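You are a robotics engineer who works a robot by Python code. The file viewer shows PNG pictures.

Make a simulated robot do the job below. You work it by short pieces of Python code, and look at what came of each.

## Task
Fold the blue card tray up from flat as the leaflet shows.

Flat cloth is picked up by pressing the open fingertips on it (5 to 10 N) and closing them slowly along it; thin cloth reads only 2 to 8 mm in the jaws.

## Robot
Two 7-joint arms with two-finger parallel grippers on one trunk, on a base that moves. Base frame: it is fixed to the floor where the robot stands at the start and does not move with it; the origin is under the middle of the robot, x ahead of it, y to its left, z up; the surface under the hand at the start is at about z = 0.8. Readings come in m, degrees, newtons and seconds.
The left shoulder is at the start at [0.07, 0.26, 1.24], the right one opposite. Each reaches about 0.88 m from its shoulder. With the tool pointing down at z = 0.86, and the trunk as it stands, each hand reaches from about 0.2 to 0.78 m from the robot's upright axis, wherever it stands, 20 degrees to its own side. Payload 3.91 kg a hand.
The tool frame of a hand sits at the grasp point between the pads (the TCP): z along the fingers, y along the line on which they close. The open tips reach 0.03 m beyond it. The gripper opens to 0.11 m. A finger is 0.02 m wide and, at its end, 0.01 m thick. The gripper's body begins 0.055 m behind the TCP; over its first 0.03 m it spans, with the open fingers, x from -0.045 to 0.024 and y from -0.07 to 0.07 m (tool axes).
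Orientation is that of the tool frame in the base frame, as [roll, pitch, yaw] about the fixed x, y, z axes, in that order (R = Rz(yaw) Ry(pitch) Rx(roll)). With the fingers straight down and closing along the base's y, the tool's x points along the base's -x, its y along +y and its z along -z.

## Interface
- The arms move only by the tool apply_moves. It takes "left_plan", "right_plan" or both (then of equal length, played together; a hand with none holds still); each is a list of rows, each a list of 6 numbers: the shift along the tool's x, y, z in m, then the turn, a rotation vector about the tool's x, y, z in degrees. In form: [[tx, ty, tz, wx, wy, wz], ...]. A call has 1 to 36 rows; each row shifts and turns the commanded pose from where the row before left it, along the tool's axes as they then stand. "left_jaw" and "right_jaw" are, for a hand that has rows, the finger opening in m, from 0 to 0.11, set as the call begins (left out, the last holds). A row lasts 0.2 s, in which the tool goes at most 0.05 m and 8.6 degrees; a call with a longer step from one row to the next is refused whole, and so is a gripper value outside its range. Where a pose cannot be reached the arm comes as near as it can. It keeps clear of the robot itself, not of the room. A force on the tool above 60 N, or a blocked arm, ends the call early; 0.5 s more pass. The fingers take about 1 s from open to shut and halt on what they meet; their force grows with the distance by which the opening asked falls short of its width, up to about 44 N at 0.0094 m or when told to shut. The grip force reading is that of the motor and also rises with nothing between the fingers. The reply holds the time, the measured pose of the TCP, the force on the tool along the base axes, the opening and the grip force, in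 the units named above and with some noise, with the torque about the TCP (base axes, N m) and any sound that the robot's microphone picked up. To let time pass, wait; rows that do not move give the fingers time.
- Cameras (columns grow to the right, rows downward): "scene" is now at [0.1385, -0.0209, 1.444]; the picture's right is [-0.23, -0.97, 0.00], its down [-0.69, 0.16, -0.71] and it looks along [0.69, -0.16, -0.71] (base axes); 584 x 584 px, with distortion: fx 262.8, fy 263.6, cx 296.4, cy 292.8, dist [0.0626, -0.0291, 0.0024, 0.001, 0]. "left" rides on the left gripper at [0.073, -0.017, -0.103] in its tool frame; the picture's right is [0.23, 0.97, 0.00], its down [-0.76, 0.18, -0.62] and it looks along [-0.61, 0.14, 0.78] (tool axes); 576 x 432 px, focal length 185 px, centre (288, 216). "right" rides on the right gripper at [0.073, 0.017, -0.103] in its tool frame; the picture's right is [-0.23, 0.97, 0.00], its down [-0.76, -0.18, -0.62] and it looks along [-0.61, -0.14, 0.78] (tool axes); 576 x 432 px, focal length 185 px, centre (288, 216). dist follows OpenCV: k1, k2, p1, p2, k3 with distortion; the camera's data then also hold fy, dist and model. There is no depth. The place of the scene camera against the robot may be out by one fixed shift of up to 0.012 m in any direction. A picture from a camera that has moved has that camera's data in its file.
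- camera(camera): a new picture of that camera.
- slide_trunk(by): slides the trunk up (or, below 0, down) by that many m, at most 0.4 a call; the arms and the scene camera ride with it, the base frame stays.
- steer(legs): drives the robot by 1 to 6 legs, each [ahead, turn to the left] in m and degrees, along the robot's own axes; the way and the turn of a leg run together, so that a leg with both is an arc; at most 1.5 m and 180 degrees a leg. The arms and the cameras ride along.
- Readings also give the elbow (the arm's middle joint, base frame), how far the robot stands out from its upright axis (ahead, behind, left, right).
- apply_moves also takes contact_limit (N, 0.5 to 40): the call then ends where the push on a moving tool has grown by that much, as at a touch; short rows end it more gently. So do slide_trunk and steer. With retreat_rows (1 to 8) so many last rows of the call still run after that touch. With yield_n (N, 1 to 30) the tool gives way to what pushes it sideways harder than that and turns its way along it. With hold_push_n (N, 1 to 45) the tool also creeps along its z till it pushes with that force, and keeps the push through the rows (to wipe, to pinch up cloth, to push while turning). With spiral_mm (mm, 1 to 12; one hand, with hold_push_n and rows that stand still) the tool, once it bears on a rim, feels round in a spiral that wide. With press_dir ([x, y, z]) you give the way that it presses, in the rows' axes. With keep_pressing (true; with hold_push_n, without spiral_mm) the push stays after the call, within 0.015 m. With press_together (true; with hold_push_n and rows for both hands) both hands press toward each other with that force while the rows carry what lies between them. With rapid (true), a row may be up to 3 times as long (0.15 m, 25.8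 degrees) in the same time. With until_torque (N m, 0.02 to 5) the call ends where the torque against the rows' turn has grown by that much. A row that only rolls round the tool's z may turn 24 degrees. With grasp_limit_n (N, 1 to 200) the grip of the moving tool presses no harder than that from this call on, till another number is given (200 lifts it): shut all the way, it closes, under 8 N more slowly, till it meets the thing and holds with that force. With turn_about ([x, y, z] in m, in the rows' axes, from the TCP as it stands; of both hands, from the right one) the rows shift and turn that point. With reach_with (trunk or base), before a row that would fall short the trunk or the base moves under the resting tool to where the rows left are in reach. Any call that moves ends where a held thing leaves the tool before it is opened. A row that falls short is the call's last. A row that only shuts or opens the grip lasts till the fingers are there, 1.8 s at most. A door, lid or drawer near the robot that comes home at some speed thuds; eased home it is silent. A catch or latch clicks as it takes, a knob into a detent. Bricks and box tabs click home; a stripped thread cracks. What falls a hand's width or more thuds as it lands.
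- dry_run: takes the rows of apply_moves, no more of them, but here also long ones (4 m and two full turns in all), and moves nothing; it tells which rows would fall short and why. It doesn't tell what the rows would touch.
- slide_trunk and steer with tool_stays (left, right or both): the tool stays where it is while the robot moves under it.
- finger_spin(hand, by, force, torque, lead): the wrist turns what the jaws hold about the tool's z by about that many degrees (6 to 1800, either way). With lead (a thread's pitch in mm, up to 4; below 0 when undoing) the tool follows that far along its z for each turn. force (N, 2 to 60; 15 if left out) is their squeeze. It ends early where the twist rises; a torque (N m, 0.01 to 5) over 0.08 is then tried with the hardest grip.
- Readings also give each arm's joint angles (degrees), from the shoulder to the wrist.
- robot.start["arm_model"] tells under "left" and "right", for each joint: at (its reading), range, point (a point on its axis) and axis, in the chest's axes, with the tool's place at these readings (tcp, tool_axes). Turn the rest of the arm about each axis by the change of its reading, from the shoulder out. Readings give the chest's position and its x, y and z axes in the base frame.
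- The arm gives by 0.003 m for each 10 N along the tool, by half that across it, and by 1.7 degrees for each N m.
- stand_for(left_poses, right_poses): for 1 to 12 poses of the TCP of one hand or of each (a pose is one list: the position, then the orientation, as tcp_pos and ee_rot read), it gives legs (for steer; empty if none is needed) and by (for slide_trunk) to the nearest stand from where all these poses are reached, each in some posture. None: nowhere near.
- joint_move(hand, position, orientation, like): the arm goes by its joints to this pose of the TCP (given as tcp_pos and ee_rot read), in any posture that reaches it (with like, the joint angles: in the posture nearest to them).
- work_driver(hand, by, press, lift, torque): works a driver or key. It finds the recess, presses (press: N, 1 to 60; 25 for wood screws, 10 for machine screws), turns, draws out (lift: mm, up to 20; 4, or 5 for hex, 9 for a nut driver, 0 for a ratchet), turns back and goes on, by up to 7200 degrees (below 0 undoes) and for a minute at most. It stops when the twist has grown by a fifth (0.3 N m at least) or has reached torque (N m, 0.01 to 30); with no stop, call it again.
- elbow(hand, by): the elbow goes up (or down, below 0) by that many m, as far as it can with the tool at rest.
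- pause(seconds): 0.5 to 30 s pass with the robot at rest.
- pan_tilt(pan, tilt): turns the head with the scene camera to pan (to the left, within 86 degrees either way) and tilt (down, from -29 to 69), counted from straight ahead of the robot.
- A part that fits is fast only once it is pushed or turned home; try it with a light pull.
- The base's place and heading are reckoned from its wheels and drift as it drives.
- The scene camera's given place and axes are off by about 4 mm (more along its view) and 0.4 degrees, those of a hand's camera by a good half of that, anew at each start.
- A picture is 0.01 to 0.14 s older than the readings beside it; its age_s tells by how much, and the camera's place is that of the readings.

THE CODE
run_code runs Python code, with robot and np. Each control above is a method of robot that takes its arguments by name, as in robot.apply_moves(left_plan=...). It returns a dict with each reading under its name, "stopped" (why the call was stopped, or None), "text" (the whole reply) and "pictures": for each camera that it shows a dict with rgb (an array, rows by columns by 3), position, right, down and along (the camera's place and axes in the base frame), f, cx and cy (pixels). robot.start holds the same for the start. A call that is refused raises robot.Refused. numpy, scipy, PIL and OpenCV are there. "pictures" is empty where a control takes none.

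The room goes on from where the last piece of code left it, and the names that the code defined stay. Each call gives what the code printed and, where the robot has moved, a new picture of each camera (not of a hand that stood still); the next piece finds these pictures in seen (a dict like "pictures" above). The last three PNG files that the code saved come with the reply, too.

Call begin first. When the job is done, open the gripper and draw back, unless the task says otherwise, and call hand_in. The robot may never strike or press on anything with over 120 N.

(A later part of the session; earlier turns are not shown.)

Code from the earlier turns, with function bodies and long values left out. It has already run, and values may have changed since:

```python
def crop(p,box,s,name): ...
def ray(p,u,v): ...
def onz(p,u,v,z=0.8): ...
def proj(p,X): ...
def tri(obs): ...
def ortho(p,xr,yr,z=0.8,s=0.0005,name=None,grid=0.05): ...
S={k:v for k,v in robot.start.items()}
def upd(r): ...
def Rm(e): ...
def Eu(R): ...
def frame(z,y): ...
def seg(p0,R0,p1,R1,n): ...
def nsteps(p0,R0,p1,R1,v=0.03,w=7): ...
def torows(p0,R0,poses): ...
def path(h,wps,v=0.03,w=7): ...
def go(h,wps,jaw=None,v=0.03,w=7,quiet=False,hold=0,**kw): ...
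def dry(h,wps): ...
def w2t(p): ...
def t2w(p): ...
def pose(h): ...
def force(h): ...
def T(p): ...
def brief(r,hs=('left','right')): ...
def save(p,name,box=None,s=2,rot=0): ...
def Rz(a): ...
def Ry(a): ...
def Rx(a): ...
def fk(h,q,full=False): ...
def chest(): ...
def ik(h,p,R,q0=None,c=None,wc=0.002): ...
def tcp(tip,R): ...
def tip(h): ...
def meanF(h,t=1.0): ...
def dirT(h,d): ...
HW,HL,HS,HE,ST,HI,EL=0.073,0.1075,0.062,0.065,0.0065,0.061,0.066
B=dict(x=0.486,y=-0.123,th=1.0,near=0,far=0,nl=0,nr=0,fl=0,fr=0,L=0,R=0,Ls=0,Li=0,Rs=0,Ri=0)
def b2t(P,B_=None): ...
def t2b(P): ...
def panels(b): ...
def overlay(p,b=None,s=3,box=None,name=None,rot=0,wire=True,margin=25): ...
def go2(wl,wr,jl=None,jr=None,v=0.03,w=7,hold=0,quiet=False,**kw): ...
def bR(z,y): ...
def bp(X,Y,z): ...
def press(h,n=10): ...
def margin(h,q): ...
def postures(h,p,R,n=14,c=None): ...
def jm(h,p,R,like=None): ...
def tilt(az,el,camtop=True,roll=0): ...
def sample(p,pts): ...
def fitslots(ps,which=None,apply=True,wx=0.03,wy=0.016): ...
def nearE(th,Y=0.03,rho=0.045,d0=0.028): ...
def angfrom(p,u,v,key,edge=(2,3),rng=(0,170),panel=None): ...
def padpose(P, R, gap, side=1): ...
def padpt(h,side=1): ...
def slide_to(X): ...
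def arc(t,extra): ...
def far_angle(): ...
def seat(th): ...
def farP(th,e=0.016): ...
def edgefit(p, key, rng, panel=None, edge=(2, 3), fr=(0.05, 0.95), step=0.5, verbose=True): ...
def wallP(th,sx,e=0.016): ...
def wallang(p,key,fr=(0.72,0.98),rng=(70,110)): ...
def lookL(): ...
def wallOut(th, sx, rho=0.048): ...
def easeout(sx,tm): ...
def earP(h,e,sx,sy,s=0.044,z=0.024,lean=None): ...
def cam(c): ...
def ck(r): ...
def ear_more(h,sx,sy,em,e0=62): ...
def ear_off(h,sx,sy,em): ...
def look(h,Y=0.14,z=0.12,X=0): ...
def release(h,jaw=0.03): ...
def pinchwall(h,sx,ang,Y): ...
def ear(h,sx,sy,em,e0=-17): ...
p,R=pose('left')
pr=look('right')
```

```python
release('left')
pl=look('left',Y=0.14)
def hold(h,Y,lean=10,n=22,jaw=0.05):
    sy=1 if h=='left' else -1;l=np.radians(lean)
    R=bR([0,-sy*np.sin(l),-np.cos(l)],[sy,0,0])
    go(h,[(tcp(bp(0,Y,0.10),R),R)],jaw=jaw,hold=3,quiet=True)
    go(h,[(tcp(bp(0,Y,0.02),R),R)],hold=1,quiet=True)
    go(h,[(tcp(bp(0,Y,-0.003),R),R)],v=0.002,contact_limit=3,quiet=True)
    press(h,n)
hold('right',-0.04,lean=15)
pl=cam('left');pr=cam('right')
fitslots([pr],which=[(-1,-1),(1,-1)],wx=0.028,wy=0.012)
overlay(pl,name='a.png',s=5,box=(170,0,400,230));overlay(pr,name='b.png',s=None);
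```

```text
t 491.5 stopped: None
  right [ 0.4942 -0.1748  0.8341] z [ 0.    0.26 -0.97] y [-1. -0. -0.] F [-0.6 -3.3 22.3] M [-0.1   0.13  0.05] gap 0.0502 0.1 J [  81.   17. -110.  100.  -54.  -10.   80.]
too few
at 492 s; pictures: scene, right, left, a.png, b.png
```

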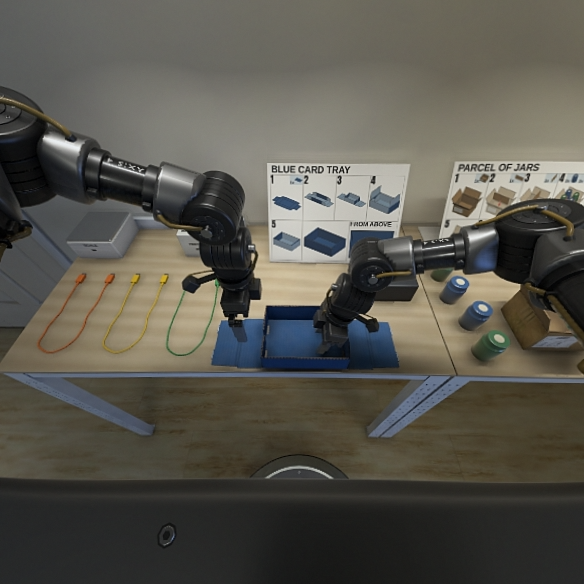

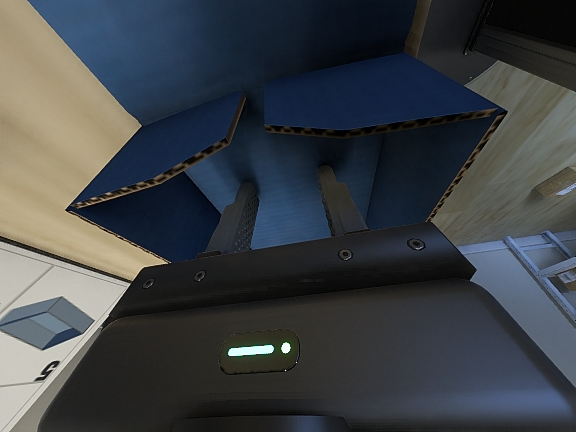

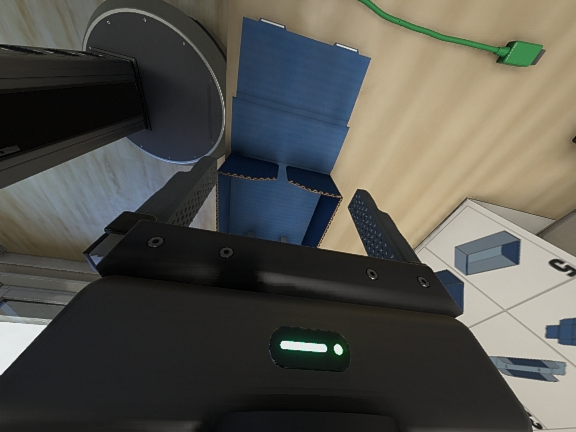

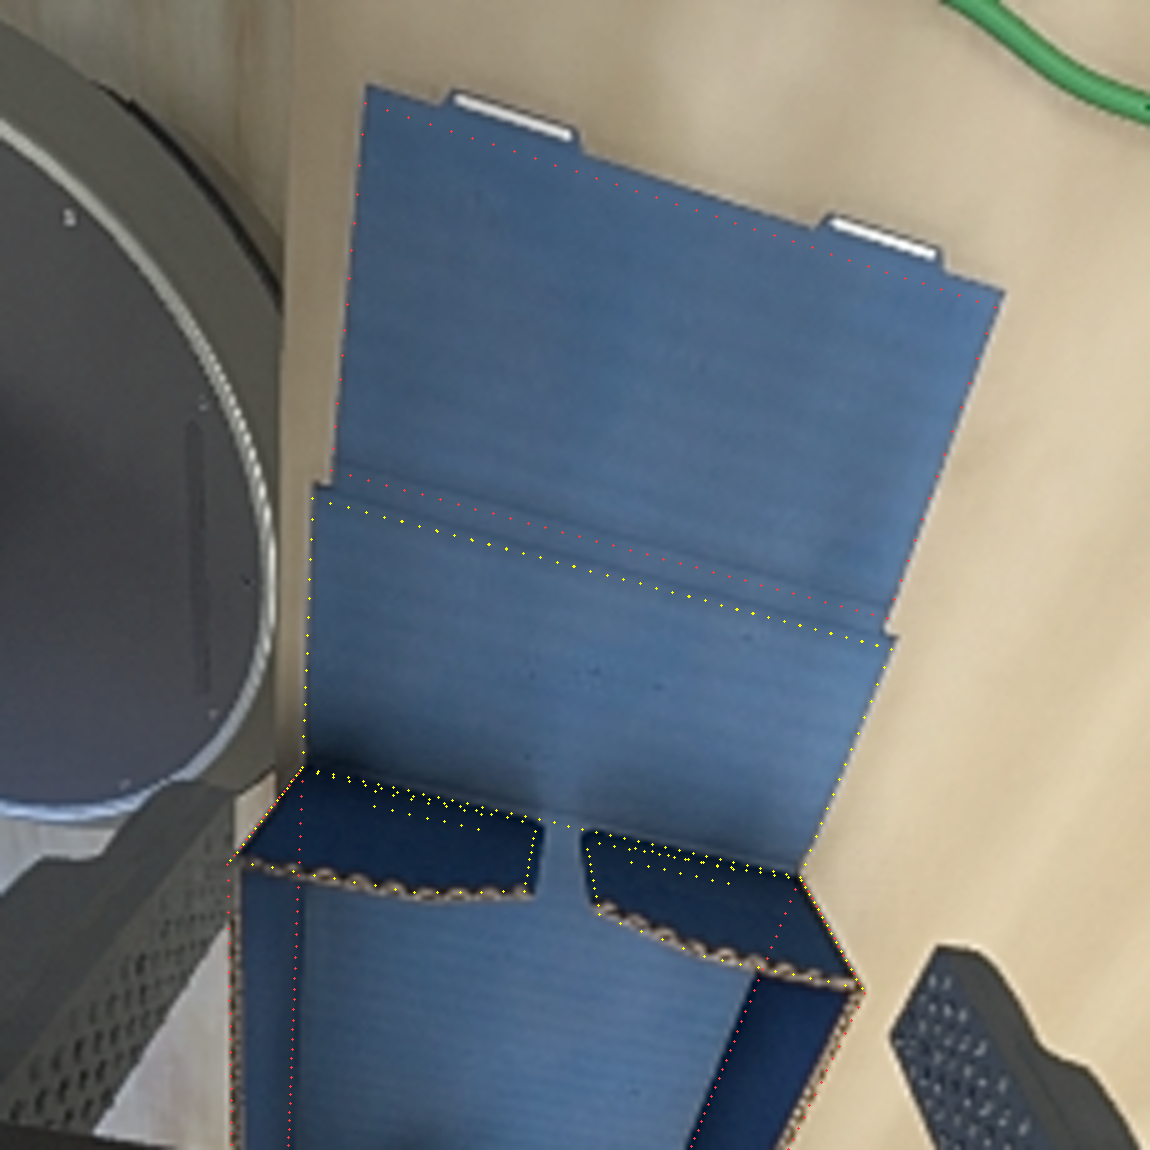

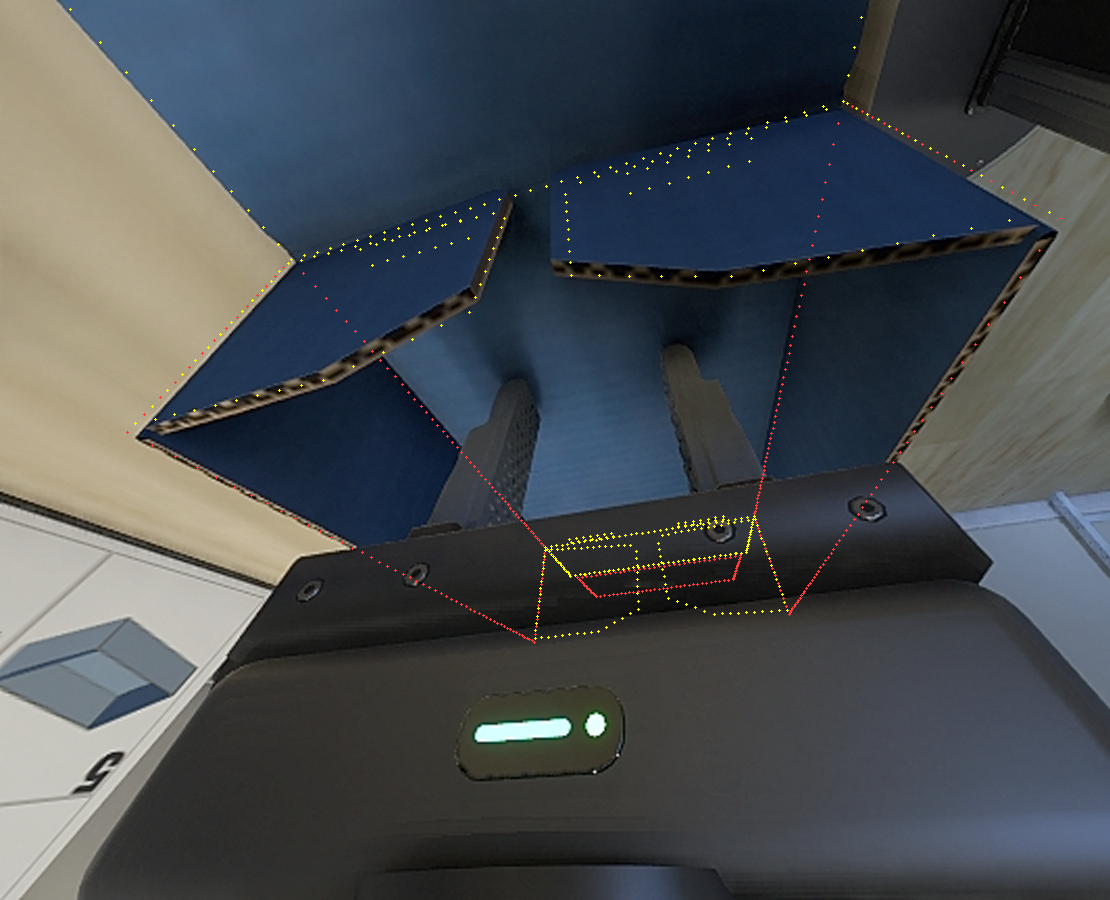

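```python
HLe=0.1095;HE=0.0655
def panels(b):
    out={}
    out['base']=np.array([[-HW,-HLe,0],[HW,-HLe,0],[HW,HLe,0],[-HW,HLe,0]])
    for sx in(-1,1):
        for sy in(-1,1):
            out['slot%d%d'%(sx,sy)]=np.array([[sx*.0378+a,sy*.103+c,0] for a,c in((-.015,-.0023),(.015,-.0023),(.015,.0023),(-.015,.0023))])
    ey=np.array([0,1.,0]);ex=np.array([1.,0,0]);ez=np.array([0,0,1.])
    for n,sx in(('near',-1),('far',1)):
        a=np.radians(b[n]);u=sx*ex*np.cos(a)+ez*np.sin(a);nn=-sx*ex*np.sin(a)+ez*np.cos(a);o=sx*HW*ex
        out[n]=np.array([o-HL*ey,o+HL*ey,o+HL*ey+HS*u,o-HL*ey+HS*u])
        for m,sy in(('l',1),('r',-1)):
            e=np.radians(b[n[0]+m]);w=sy*ey*np.cos(e)+nn*np.sin(e);oo=o+sy*0.1065*ey
            out[n[0]+m]=np.array([oo+w*s+u*t for s,t in((0,.002),(.063,.002),(.067,.007),(.067,.044),(.042,.0565),(0,.060))])
    for n,sy in(('L',1),('R',-1)):
        o=sy*HLe*ey;a=0
        for k,ln,w0,w1 in((n,HE,HW,HW),(n+'s',ST,.069,.069),(n+'i',HI,.069,.066)):
            a+=np.radians(b[k]);u=sy*ey*np.cos(a)+ez*np.sin(a)
            out[k]=np.array([o-w0*ex,o+w0*ex,o+w1*ex+ln*u,o-w1*ex+ln*u]);o=o+ln*u
    return {k:b2t(v,b) for k,v in out.items()}
RP=bR([-0.05,0,-1],[1,0,0]);Y=0.05
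p0,R0=wallP(72,1)
r=go('left',[(p0+[0,0,0.04],R0)],jaw=0.07,hold=2,quiet=True)
ck(go('left',[(p0,R0)],v=0.005,contact_limit=4,quiet=True))
ck(go('left',[wallP(t,1) for t in np.linspace(76,91,8)],contact_limit=5,hold=3))
print(t2b(padpt('left')))
go('left',[wallP(t,1) for t in (82,74)],hold=1,quiet=True)
go('left',[(pose('left')[0]+[0,0,0.04],None)],quiet=True)
pl=lookL()
def RE(h,t=0.05):
    sy=1 if h=='left' else -1
    return bR([0,-sy*t,-1],[0,-1,0])
def endpad(h,Yp,z,gap,t=0.05,X=0.0):
    # outer finger's pad tip edge at outward distance Yp, height z
    sy=1 if h=='left' else -1;R=RE(h,t)
    return padpose(bp(X,sy*Yp,z),R,gap,-sy)
def endpt(h):
    sy=1 if h=='left' else -1
    q=t2b(padpt(h,-sy));return np.array([q[0],sy*q[1],q[2]+0.001])
r=go('left',[endpad('left',0.249,0.10,0.04),endpad('left',0.249,0.015,0.04)],jaw=0.04,hold=2)
r=go('left',[endpad('left',0.249,-0.005,0.04)],v=0.0015,contact_limit=2.5)
print(endpt('left'))
overlay(cam('left'),name='a.png',s=None);
```

```text
t 498.0 stopped: None
  left [ 0.5338 -0.0779  0.8794] z [-0.05  0.   -1.  ] y [ 1.    0.01 -0.05] F [ 0.8 -0.8  0.8] M [ 0.   -0.06  0.01] gap 0.0698 0.2 J [  94.    1. -118.   86.  -63.    8.   86.]
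[0.0728 0.0509 0.0462]
too few
near 89.6 far 91.35
t 504.9 stopped: None
  left [0.4931 0.1008 0.8452] z [-0.   -0.05 -1.  ] y [ 0.01 -1.    0.05] F [ 0.4 -1.1 -0.1] M [-0.01  0.02  0.  ] gap 0.0399 0.1 J [  94.   28. -126.  109.  -54.   -6.  -14.]
t 507.9 stopped: stopped in row 12 (left hand): the force on the tool changed by as much as was asked; the commanded pose now lies on the row's line, as far along as the tool got
  left [0.4955 0.1021 0.831 ] z [-0.   -0.06 -1.  ] y [ 0.01 -1.    0.06] F [-0.3  0.8  2.3] M [-0.04  0.01  0.01] gap 0.0399 0.5 J [  90.   29. -124.  106.  -54.   -8.  -16.]
[ 0.0017  0.2489 -0.0006]
at 508 s; pictures: scene, left, a.png
```

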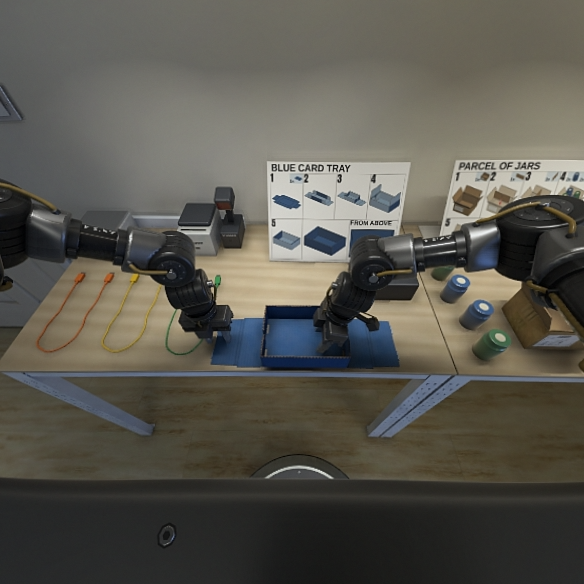

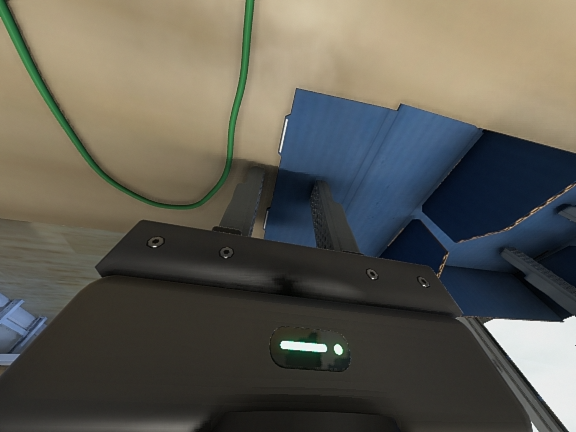

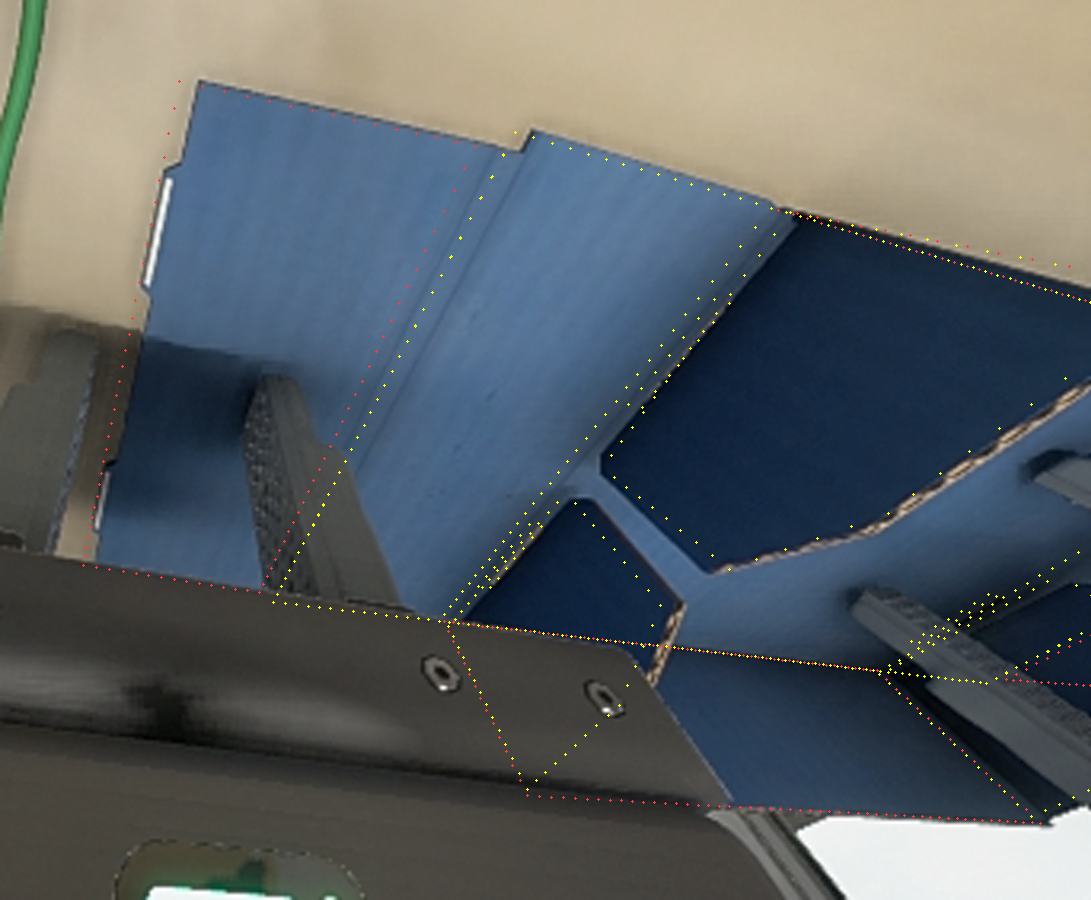

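```python
def outv(h): return Rz(B['th'])@np.array([0,1. if h=='left' else -1.,0])
def slide_in(h,Ymin,first,fmin=3.0):
    Yt=first
    while Yt>=Ymin:
        d=Yt-endpt(h)[1];p,R=pose(h)
        go(h,[(p,None),(p+outv(h)*d,None)],v=0.001,hold=3,hold_push_n=2,press_dir=dirT(h,[0,0,-1]),quiet=True)
        F=force(h);print(endpt(h),F.round(1),S[h+'_finger_gap'],S[h+'_grasp_force'])
        if F@outv(h)>fmin:return True
        Yt=min(Yt,endpt(h)[1])-0.0015
    return False
print(slide_in('left',0.234,0.2415))
overlay(cam('left'),name='a.png',s=5,box=(200,70,420,260));
```

```text
[0.0012 0.2433 0.    ] [-0.7 -0.9  1.9] 0.0399 0.3
[0.0017 0.2404 0.0006] [-0.7  0.8  0.9] 0.0402 0.0
[0.0015 0.2399 0.0007] [1.2 3.4 1.8] 0.0402 0.6
True
at 514 s; pictures: scene, left, a.png
```

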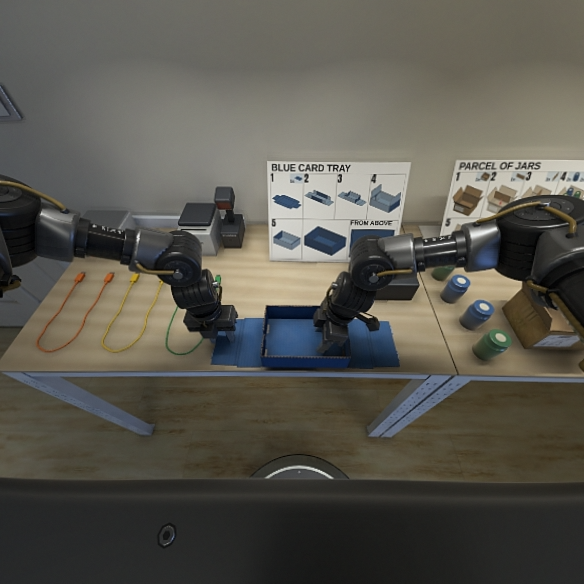

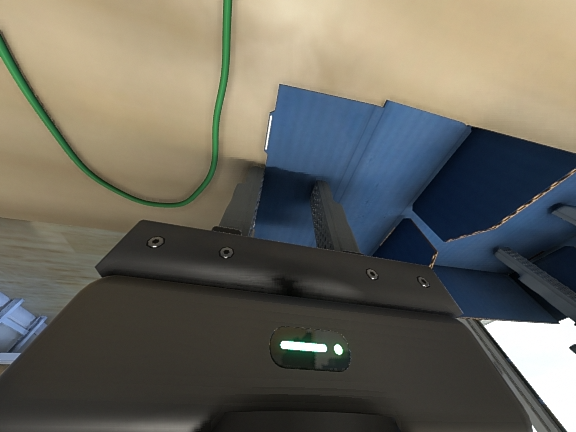

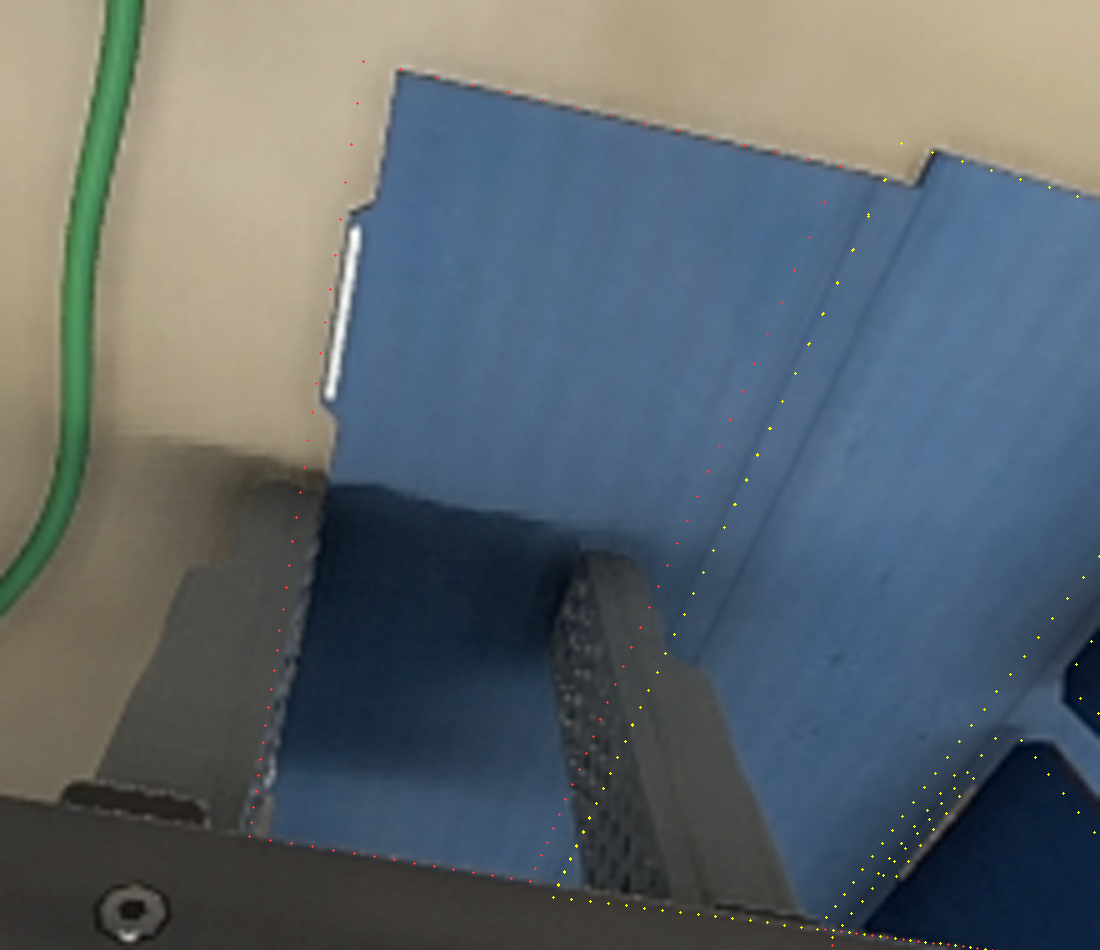

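```python
B['y']-=0.0022
def lift_end(h,ts,n=4.0,L=0.133):
    for t0,t1 in zip(ts[:-1],ts[1:]):
        p,R=pose(h);a0,a1=np.radians([t0,t1])
        d=outv(h)*L*(np.cos(a1)-np.cos(a0))+np.array([0,0,L*(np.sin(a1)-np.sin(a0))])
        y0=endpt(h)[1]
        go(h,[(p+d,None)],v=0.002,hold_push_n=n,press_dir=dirT(h,-outv(h)),quiet=True)
        q=endpt(h);F=force(h);print(t1,q,'r',np.hypot(q[1]-HLe,q[2]).round(4),F.round(1))
        if np.hypot(q[1]-HLe,q[2])<L-0.008: return False
    return True
print(lift_end('left',[0,4,8,12,17]))
B['L']=17
overlay(cam('left'),name='a.png',s=None);overlay(cam('scene'),name='b.png',s=None);
```

```text
4 [0.0007 0.241  0.0086] r 0.1318 [ 0.1  3.6 -0.2]
8 [0.001  0.2414 0.0165] r 0.1329 [ 1.   3.9 -0.2]
12 [0.0015 0.2375 0.0264] r 0.1307 [ 0.  -0.6 -0.8]
17 [0.0018 0.228  0.037 ] r 0.1241 [-0.6  0.1 -0.7]
False
at 520 s; pictures: scene, left, a.png, b.png
```

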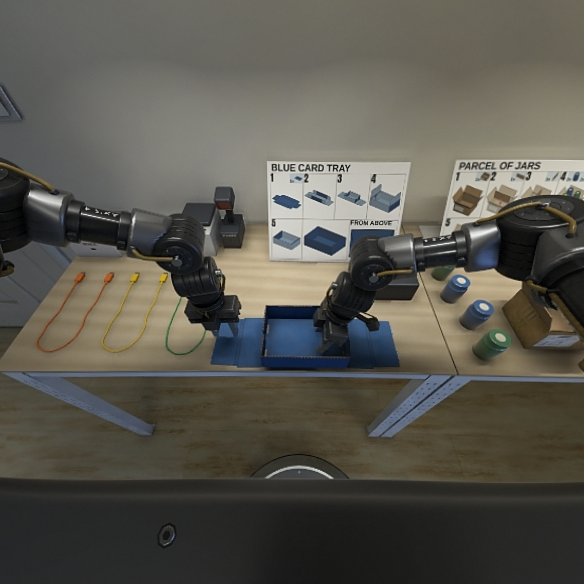

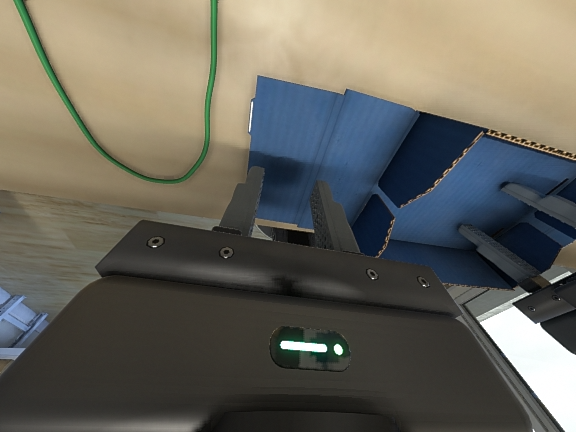

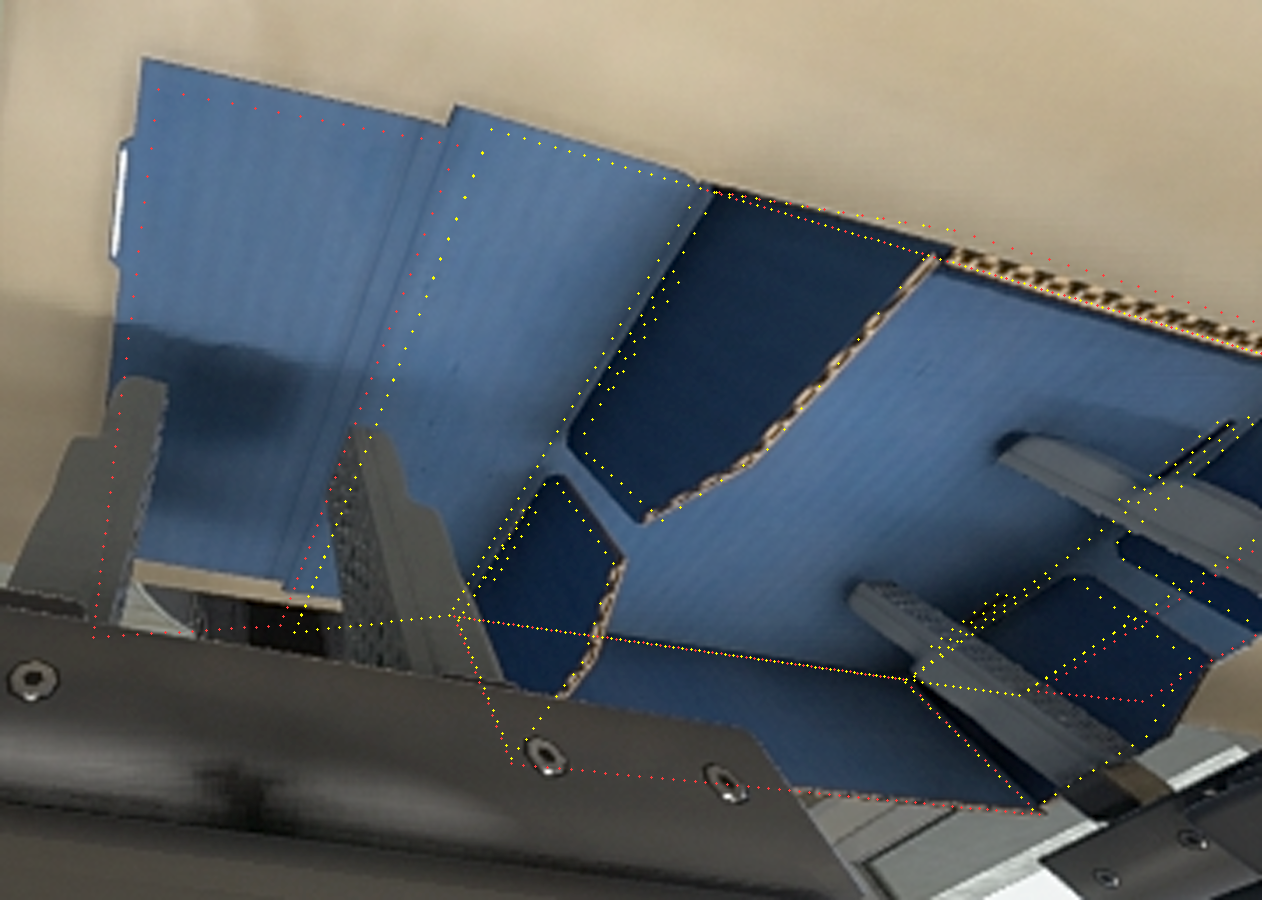

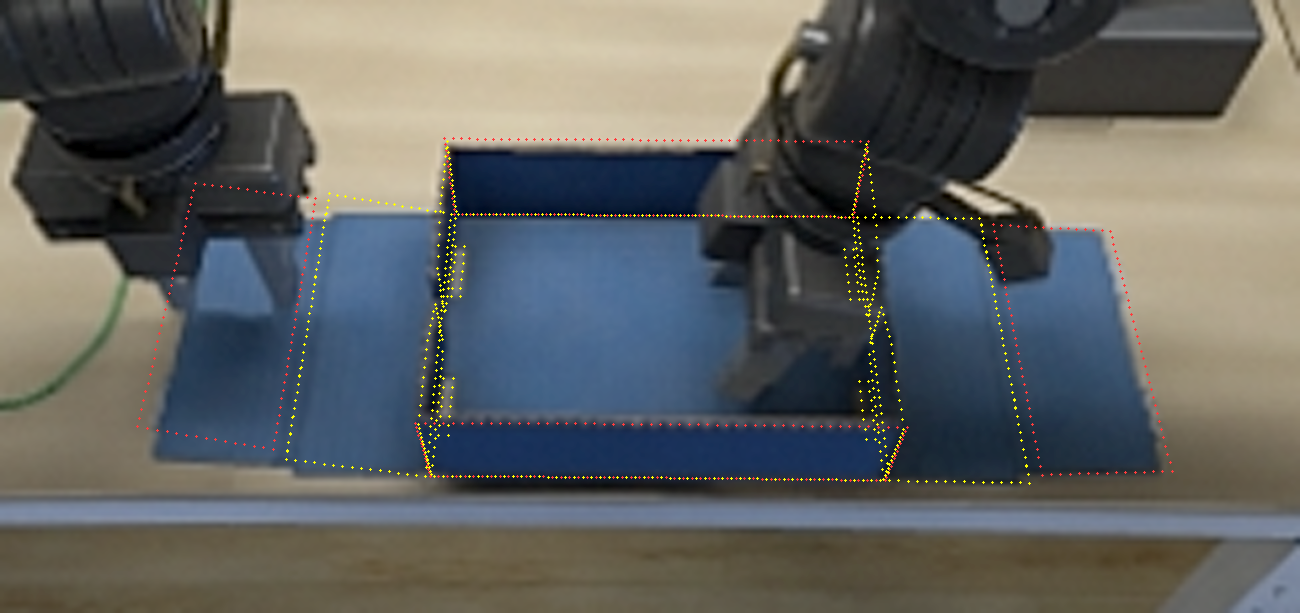

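```python
B['far']=90
def seat_end(h,Ye=0.2425,gap=0.05):
    z=endpt(h)[2]
    go(h,[endpad(h,Ye+0.007,max(z,0.02),gap,0.07),endpad(h,Ye+0.007,0.012,gap,0.07)],jaw=gap,v=0.012,hold=2,quiet=True)
    go(h,[endpad(h,Ye+0.007,-0.005,gap,0.07)],v=0.0015,contact_limit=2.5,quiet=True);print(endpt(h))
    return slide_in(h,Ye-0.006,Ye-0.0005)
print(seat_end('left'))
overlay(cam('left'),dict(B,L=2),name='a.png',s=5,box=(200,70,420,260))
print(lift_end('left',[0,4,8,12,17,22],5.5))
B['L']=22
overlay(cam('left'),name='b.png',s=None);overlay(cam('scene'),name='c.png',s=None);
```

```text
[-0.0019  0.2504  0.0004]
[-0.0016  0.2419 -0.0001] [0.4 0.4 1.1] 0.0499 0.2
[-0.0016  0.2417 -0.0002] [1.7 3.8 0.4] 0.0503 1.8
True
4 [-0.0015  0.2416  0.0069] r 0.1323 [ 2.1  5.9 -0.1]
8 [-0.0013  0.2407  0.0168] r 0.1323 [0.9 4.2 0.2]
12 [-0.0005  0.2386  0.0259] r 0.1317 [2.3 4.1 0.1]
17 [-0.0012  0.2346  0.0371] r 0.1305 [1.8 3.8 0.6]
22 [-0.0023  0.2302  0.0484] r 0.13 [1.6 3.  0.3]
True
at 536 s; pictures: scene, left, a.png, b.png, c.png
```

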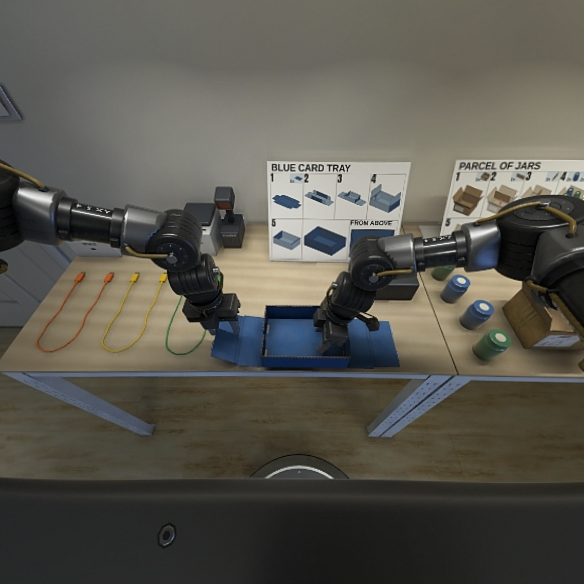

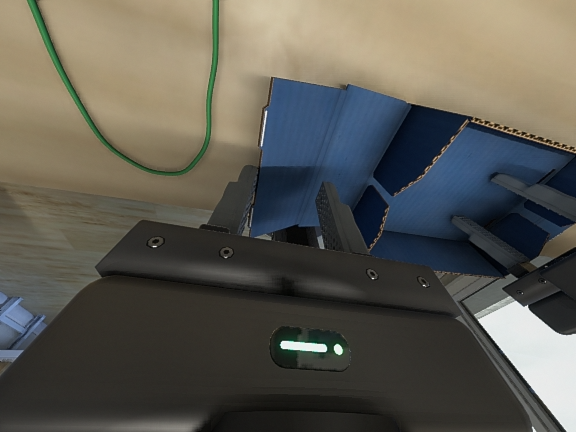

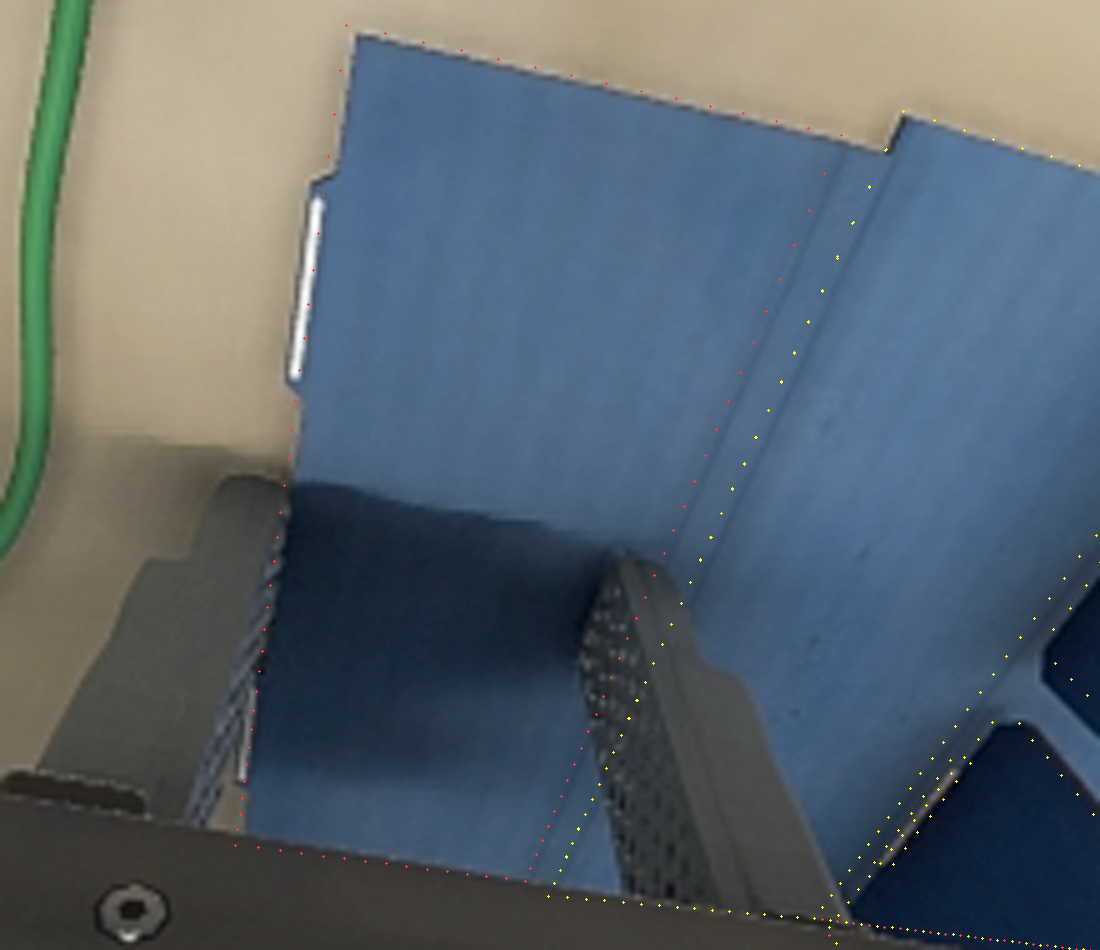

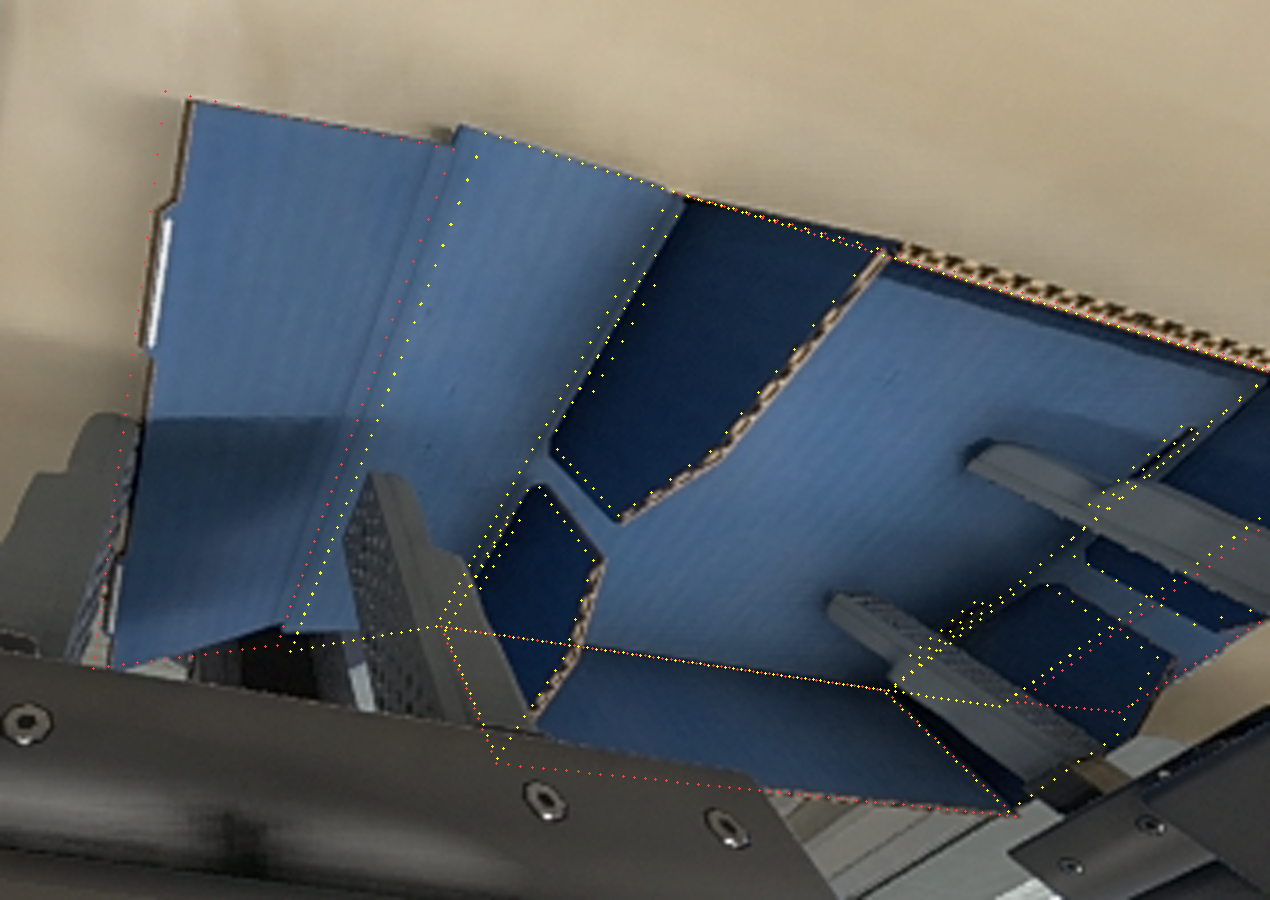

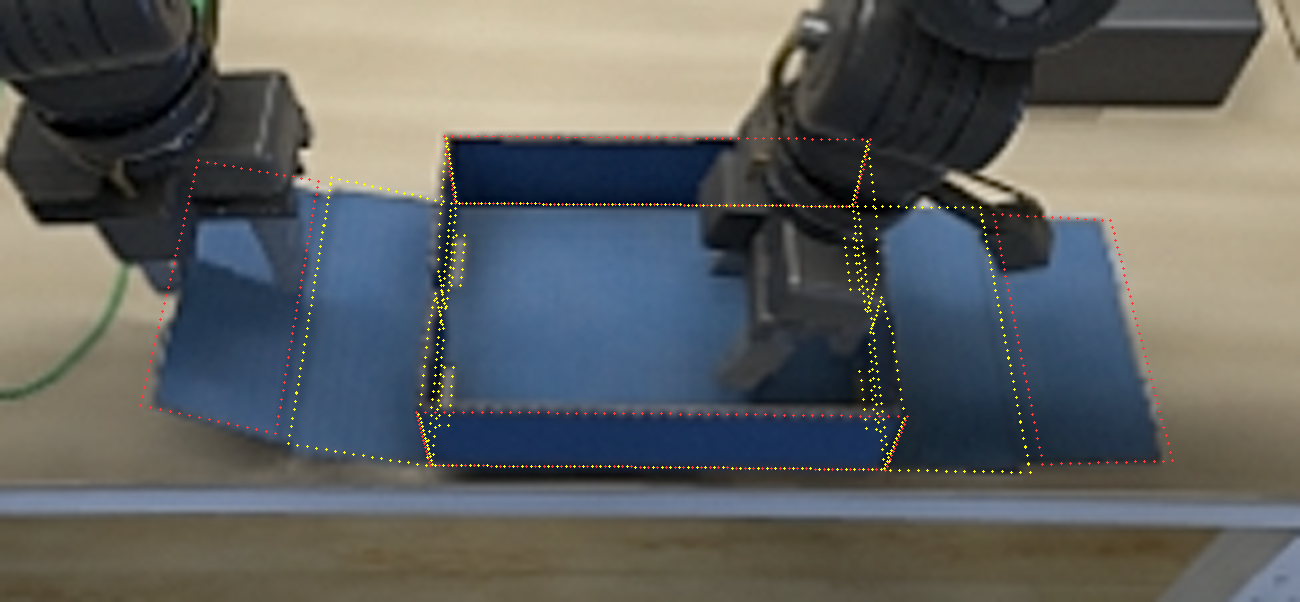

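```python
def polar(h,t,r,gap,tl=0.07):
    a=np.radians(t);return endpad(h,HLe+r*np.cos(a),r*np.sin(a),gap,tl)
wps=[polar('left',t,np.interp(t,[22,55],[0.1295,0.122]),0.05) for t in np.arange(24,56,2)]
ck(go('left',wps,contact_limit=8,hold=2))
print(endpt('left'))
def fitchain(pic,key,clicks):
    pass
overlay(cam('left'),dict(B,L=42,Ls=12,Li=12),name='b.png',s=None);overlay(cam('scene'),dict(B,L=42,Ls=12,Li=12),name='c.png',s=None);
```

```text
t 539.8 stopped: None
  left [0.4953 0.0268 0.9325] z [-0.   -0.07 -1.  ] y [ 0.01 -1.    0.07] F [-1.2  1.1  0.3] M [0.01 0.07 0.04] gap 0.05 0.6 J [  98.   22. -114.  112.  -64.    0.   -2.]
[0.0012 0.1804 0.1003]
at 540 s; pictures: scene, left, b.png, c.png
```

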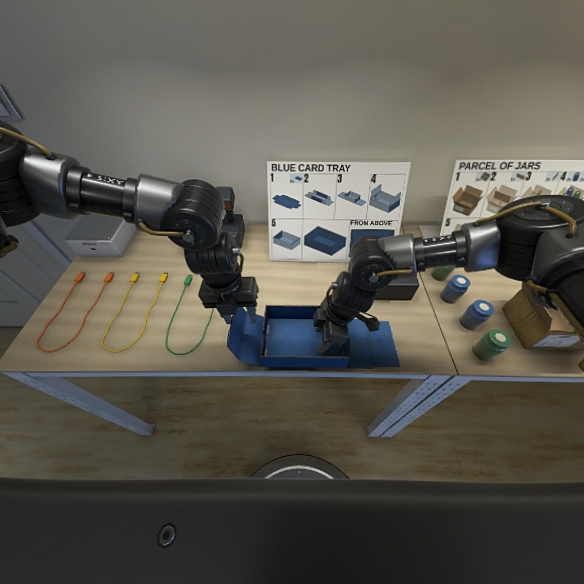

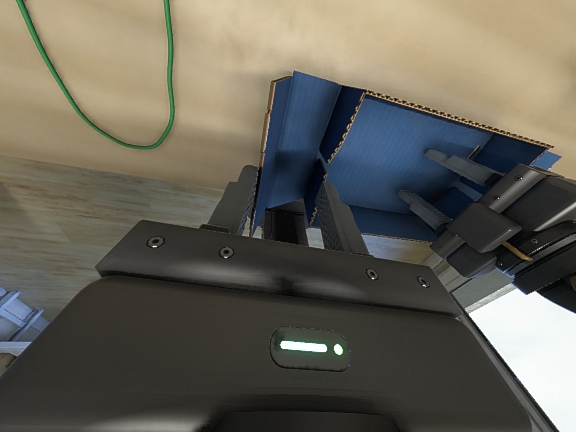

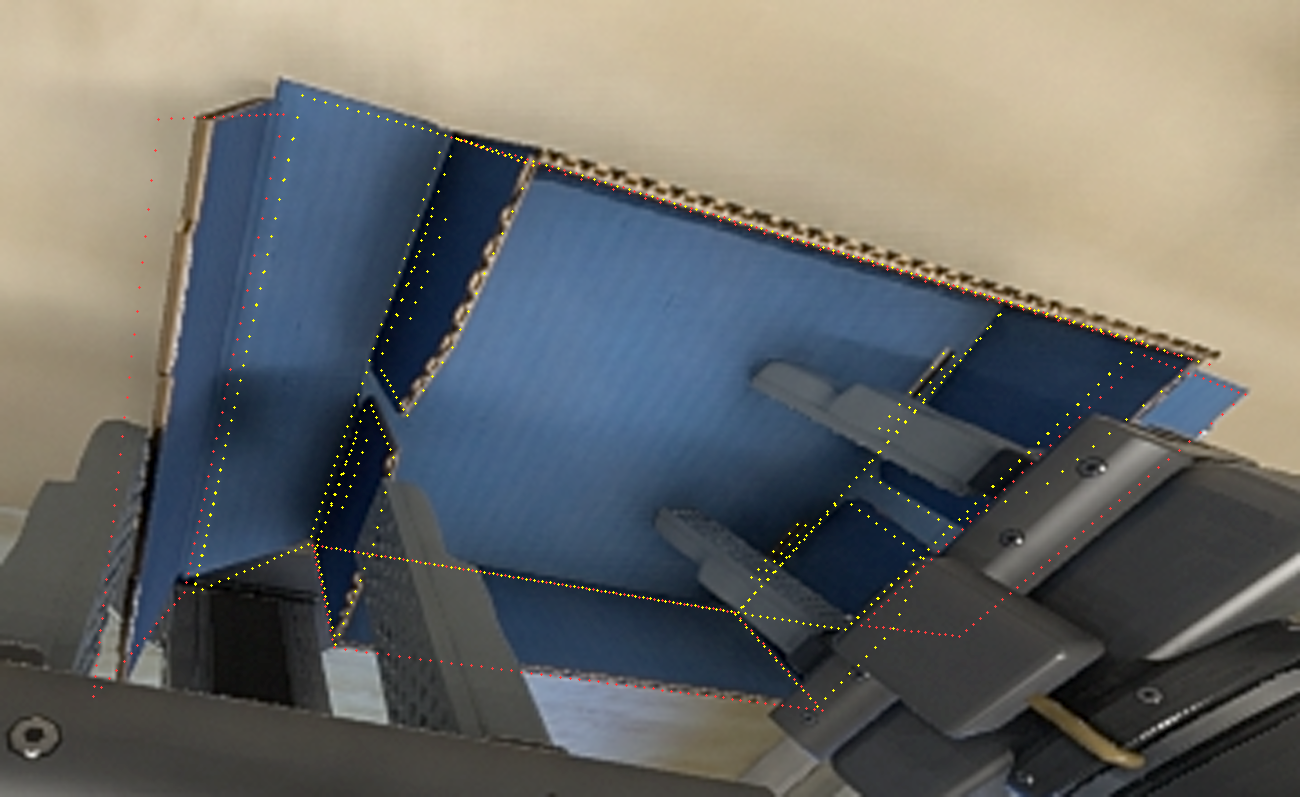

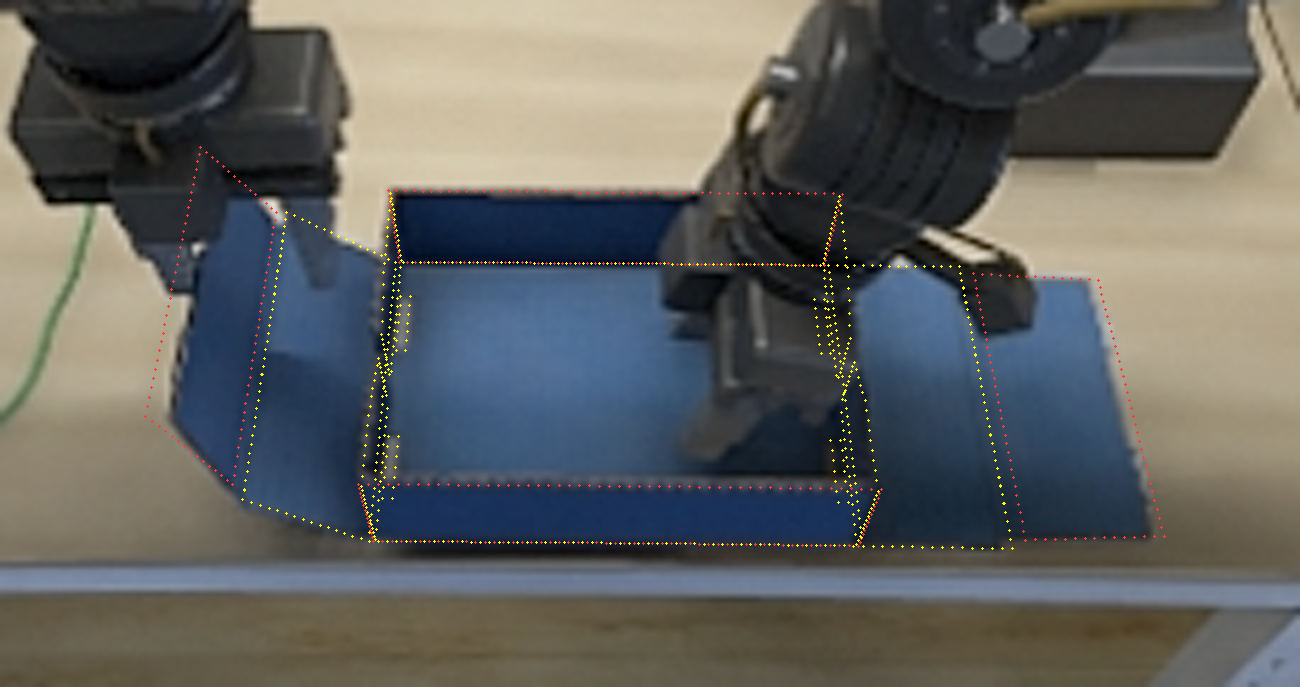

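```python
wps=[polar('left',t,np.interp(t,[55,110],[0.122,0.117]),0.05) for t in np.arange(57,92,2.5)]
ck(go('left',wps,contact_limit=6,hold=2))
overlay(cam('scene'),dict(B,L=70,Ls=20,Li=20),name='a.png',s=None)
wps=[polar('left',t,np.interp(t,[55,110],[0.122,0.117]),0.05) for t in np.arange(92,113,2.5)]
dry('left',[wps[-1]])
ck(go('left',wps,contact_limit=6,hold=2))
print(endpt('left'))
overlay(cam('left'),dict(B,L=90,Ls=22,Li=22),name='b.png',s=None);overlay(cam('scene'),dict(B,L=90,Ls=22,Li=22),name='c.png',s=None);
```

```text
t 543.2 stopped: None
  left [ 0.4929 -0.0433  0.9516] z [ 0.01 -0.07 -1.  ] y [-0.   -1.    0.07] F [0.8 1.3 1.2] M [ 0.04 -0.06 -0.03] gap 0.05 0.1 J [ 100.   12. -111.  109.  -66.    2.    5.]
every row is in reach
t 545.6 stopped: None
  left [ 0.4946 -0.0867  0.9402] z [ 0.   -0.07 -1.  ] y [ 0.01 -1.    0.07] F [ 0.4  2.2 -0.5] M [ 0.06 -0.02 -0.03] gap 0.0502 1.2 J [  98.    6. -110.  103.  -66.    3.    6.]
[0.0002 0.0669 0.1079]
at 546 s; pictures: scene, left, a.png, b.png, c.png
```

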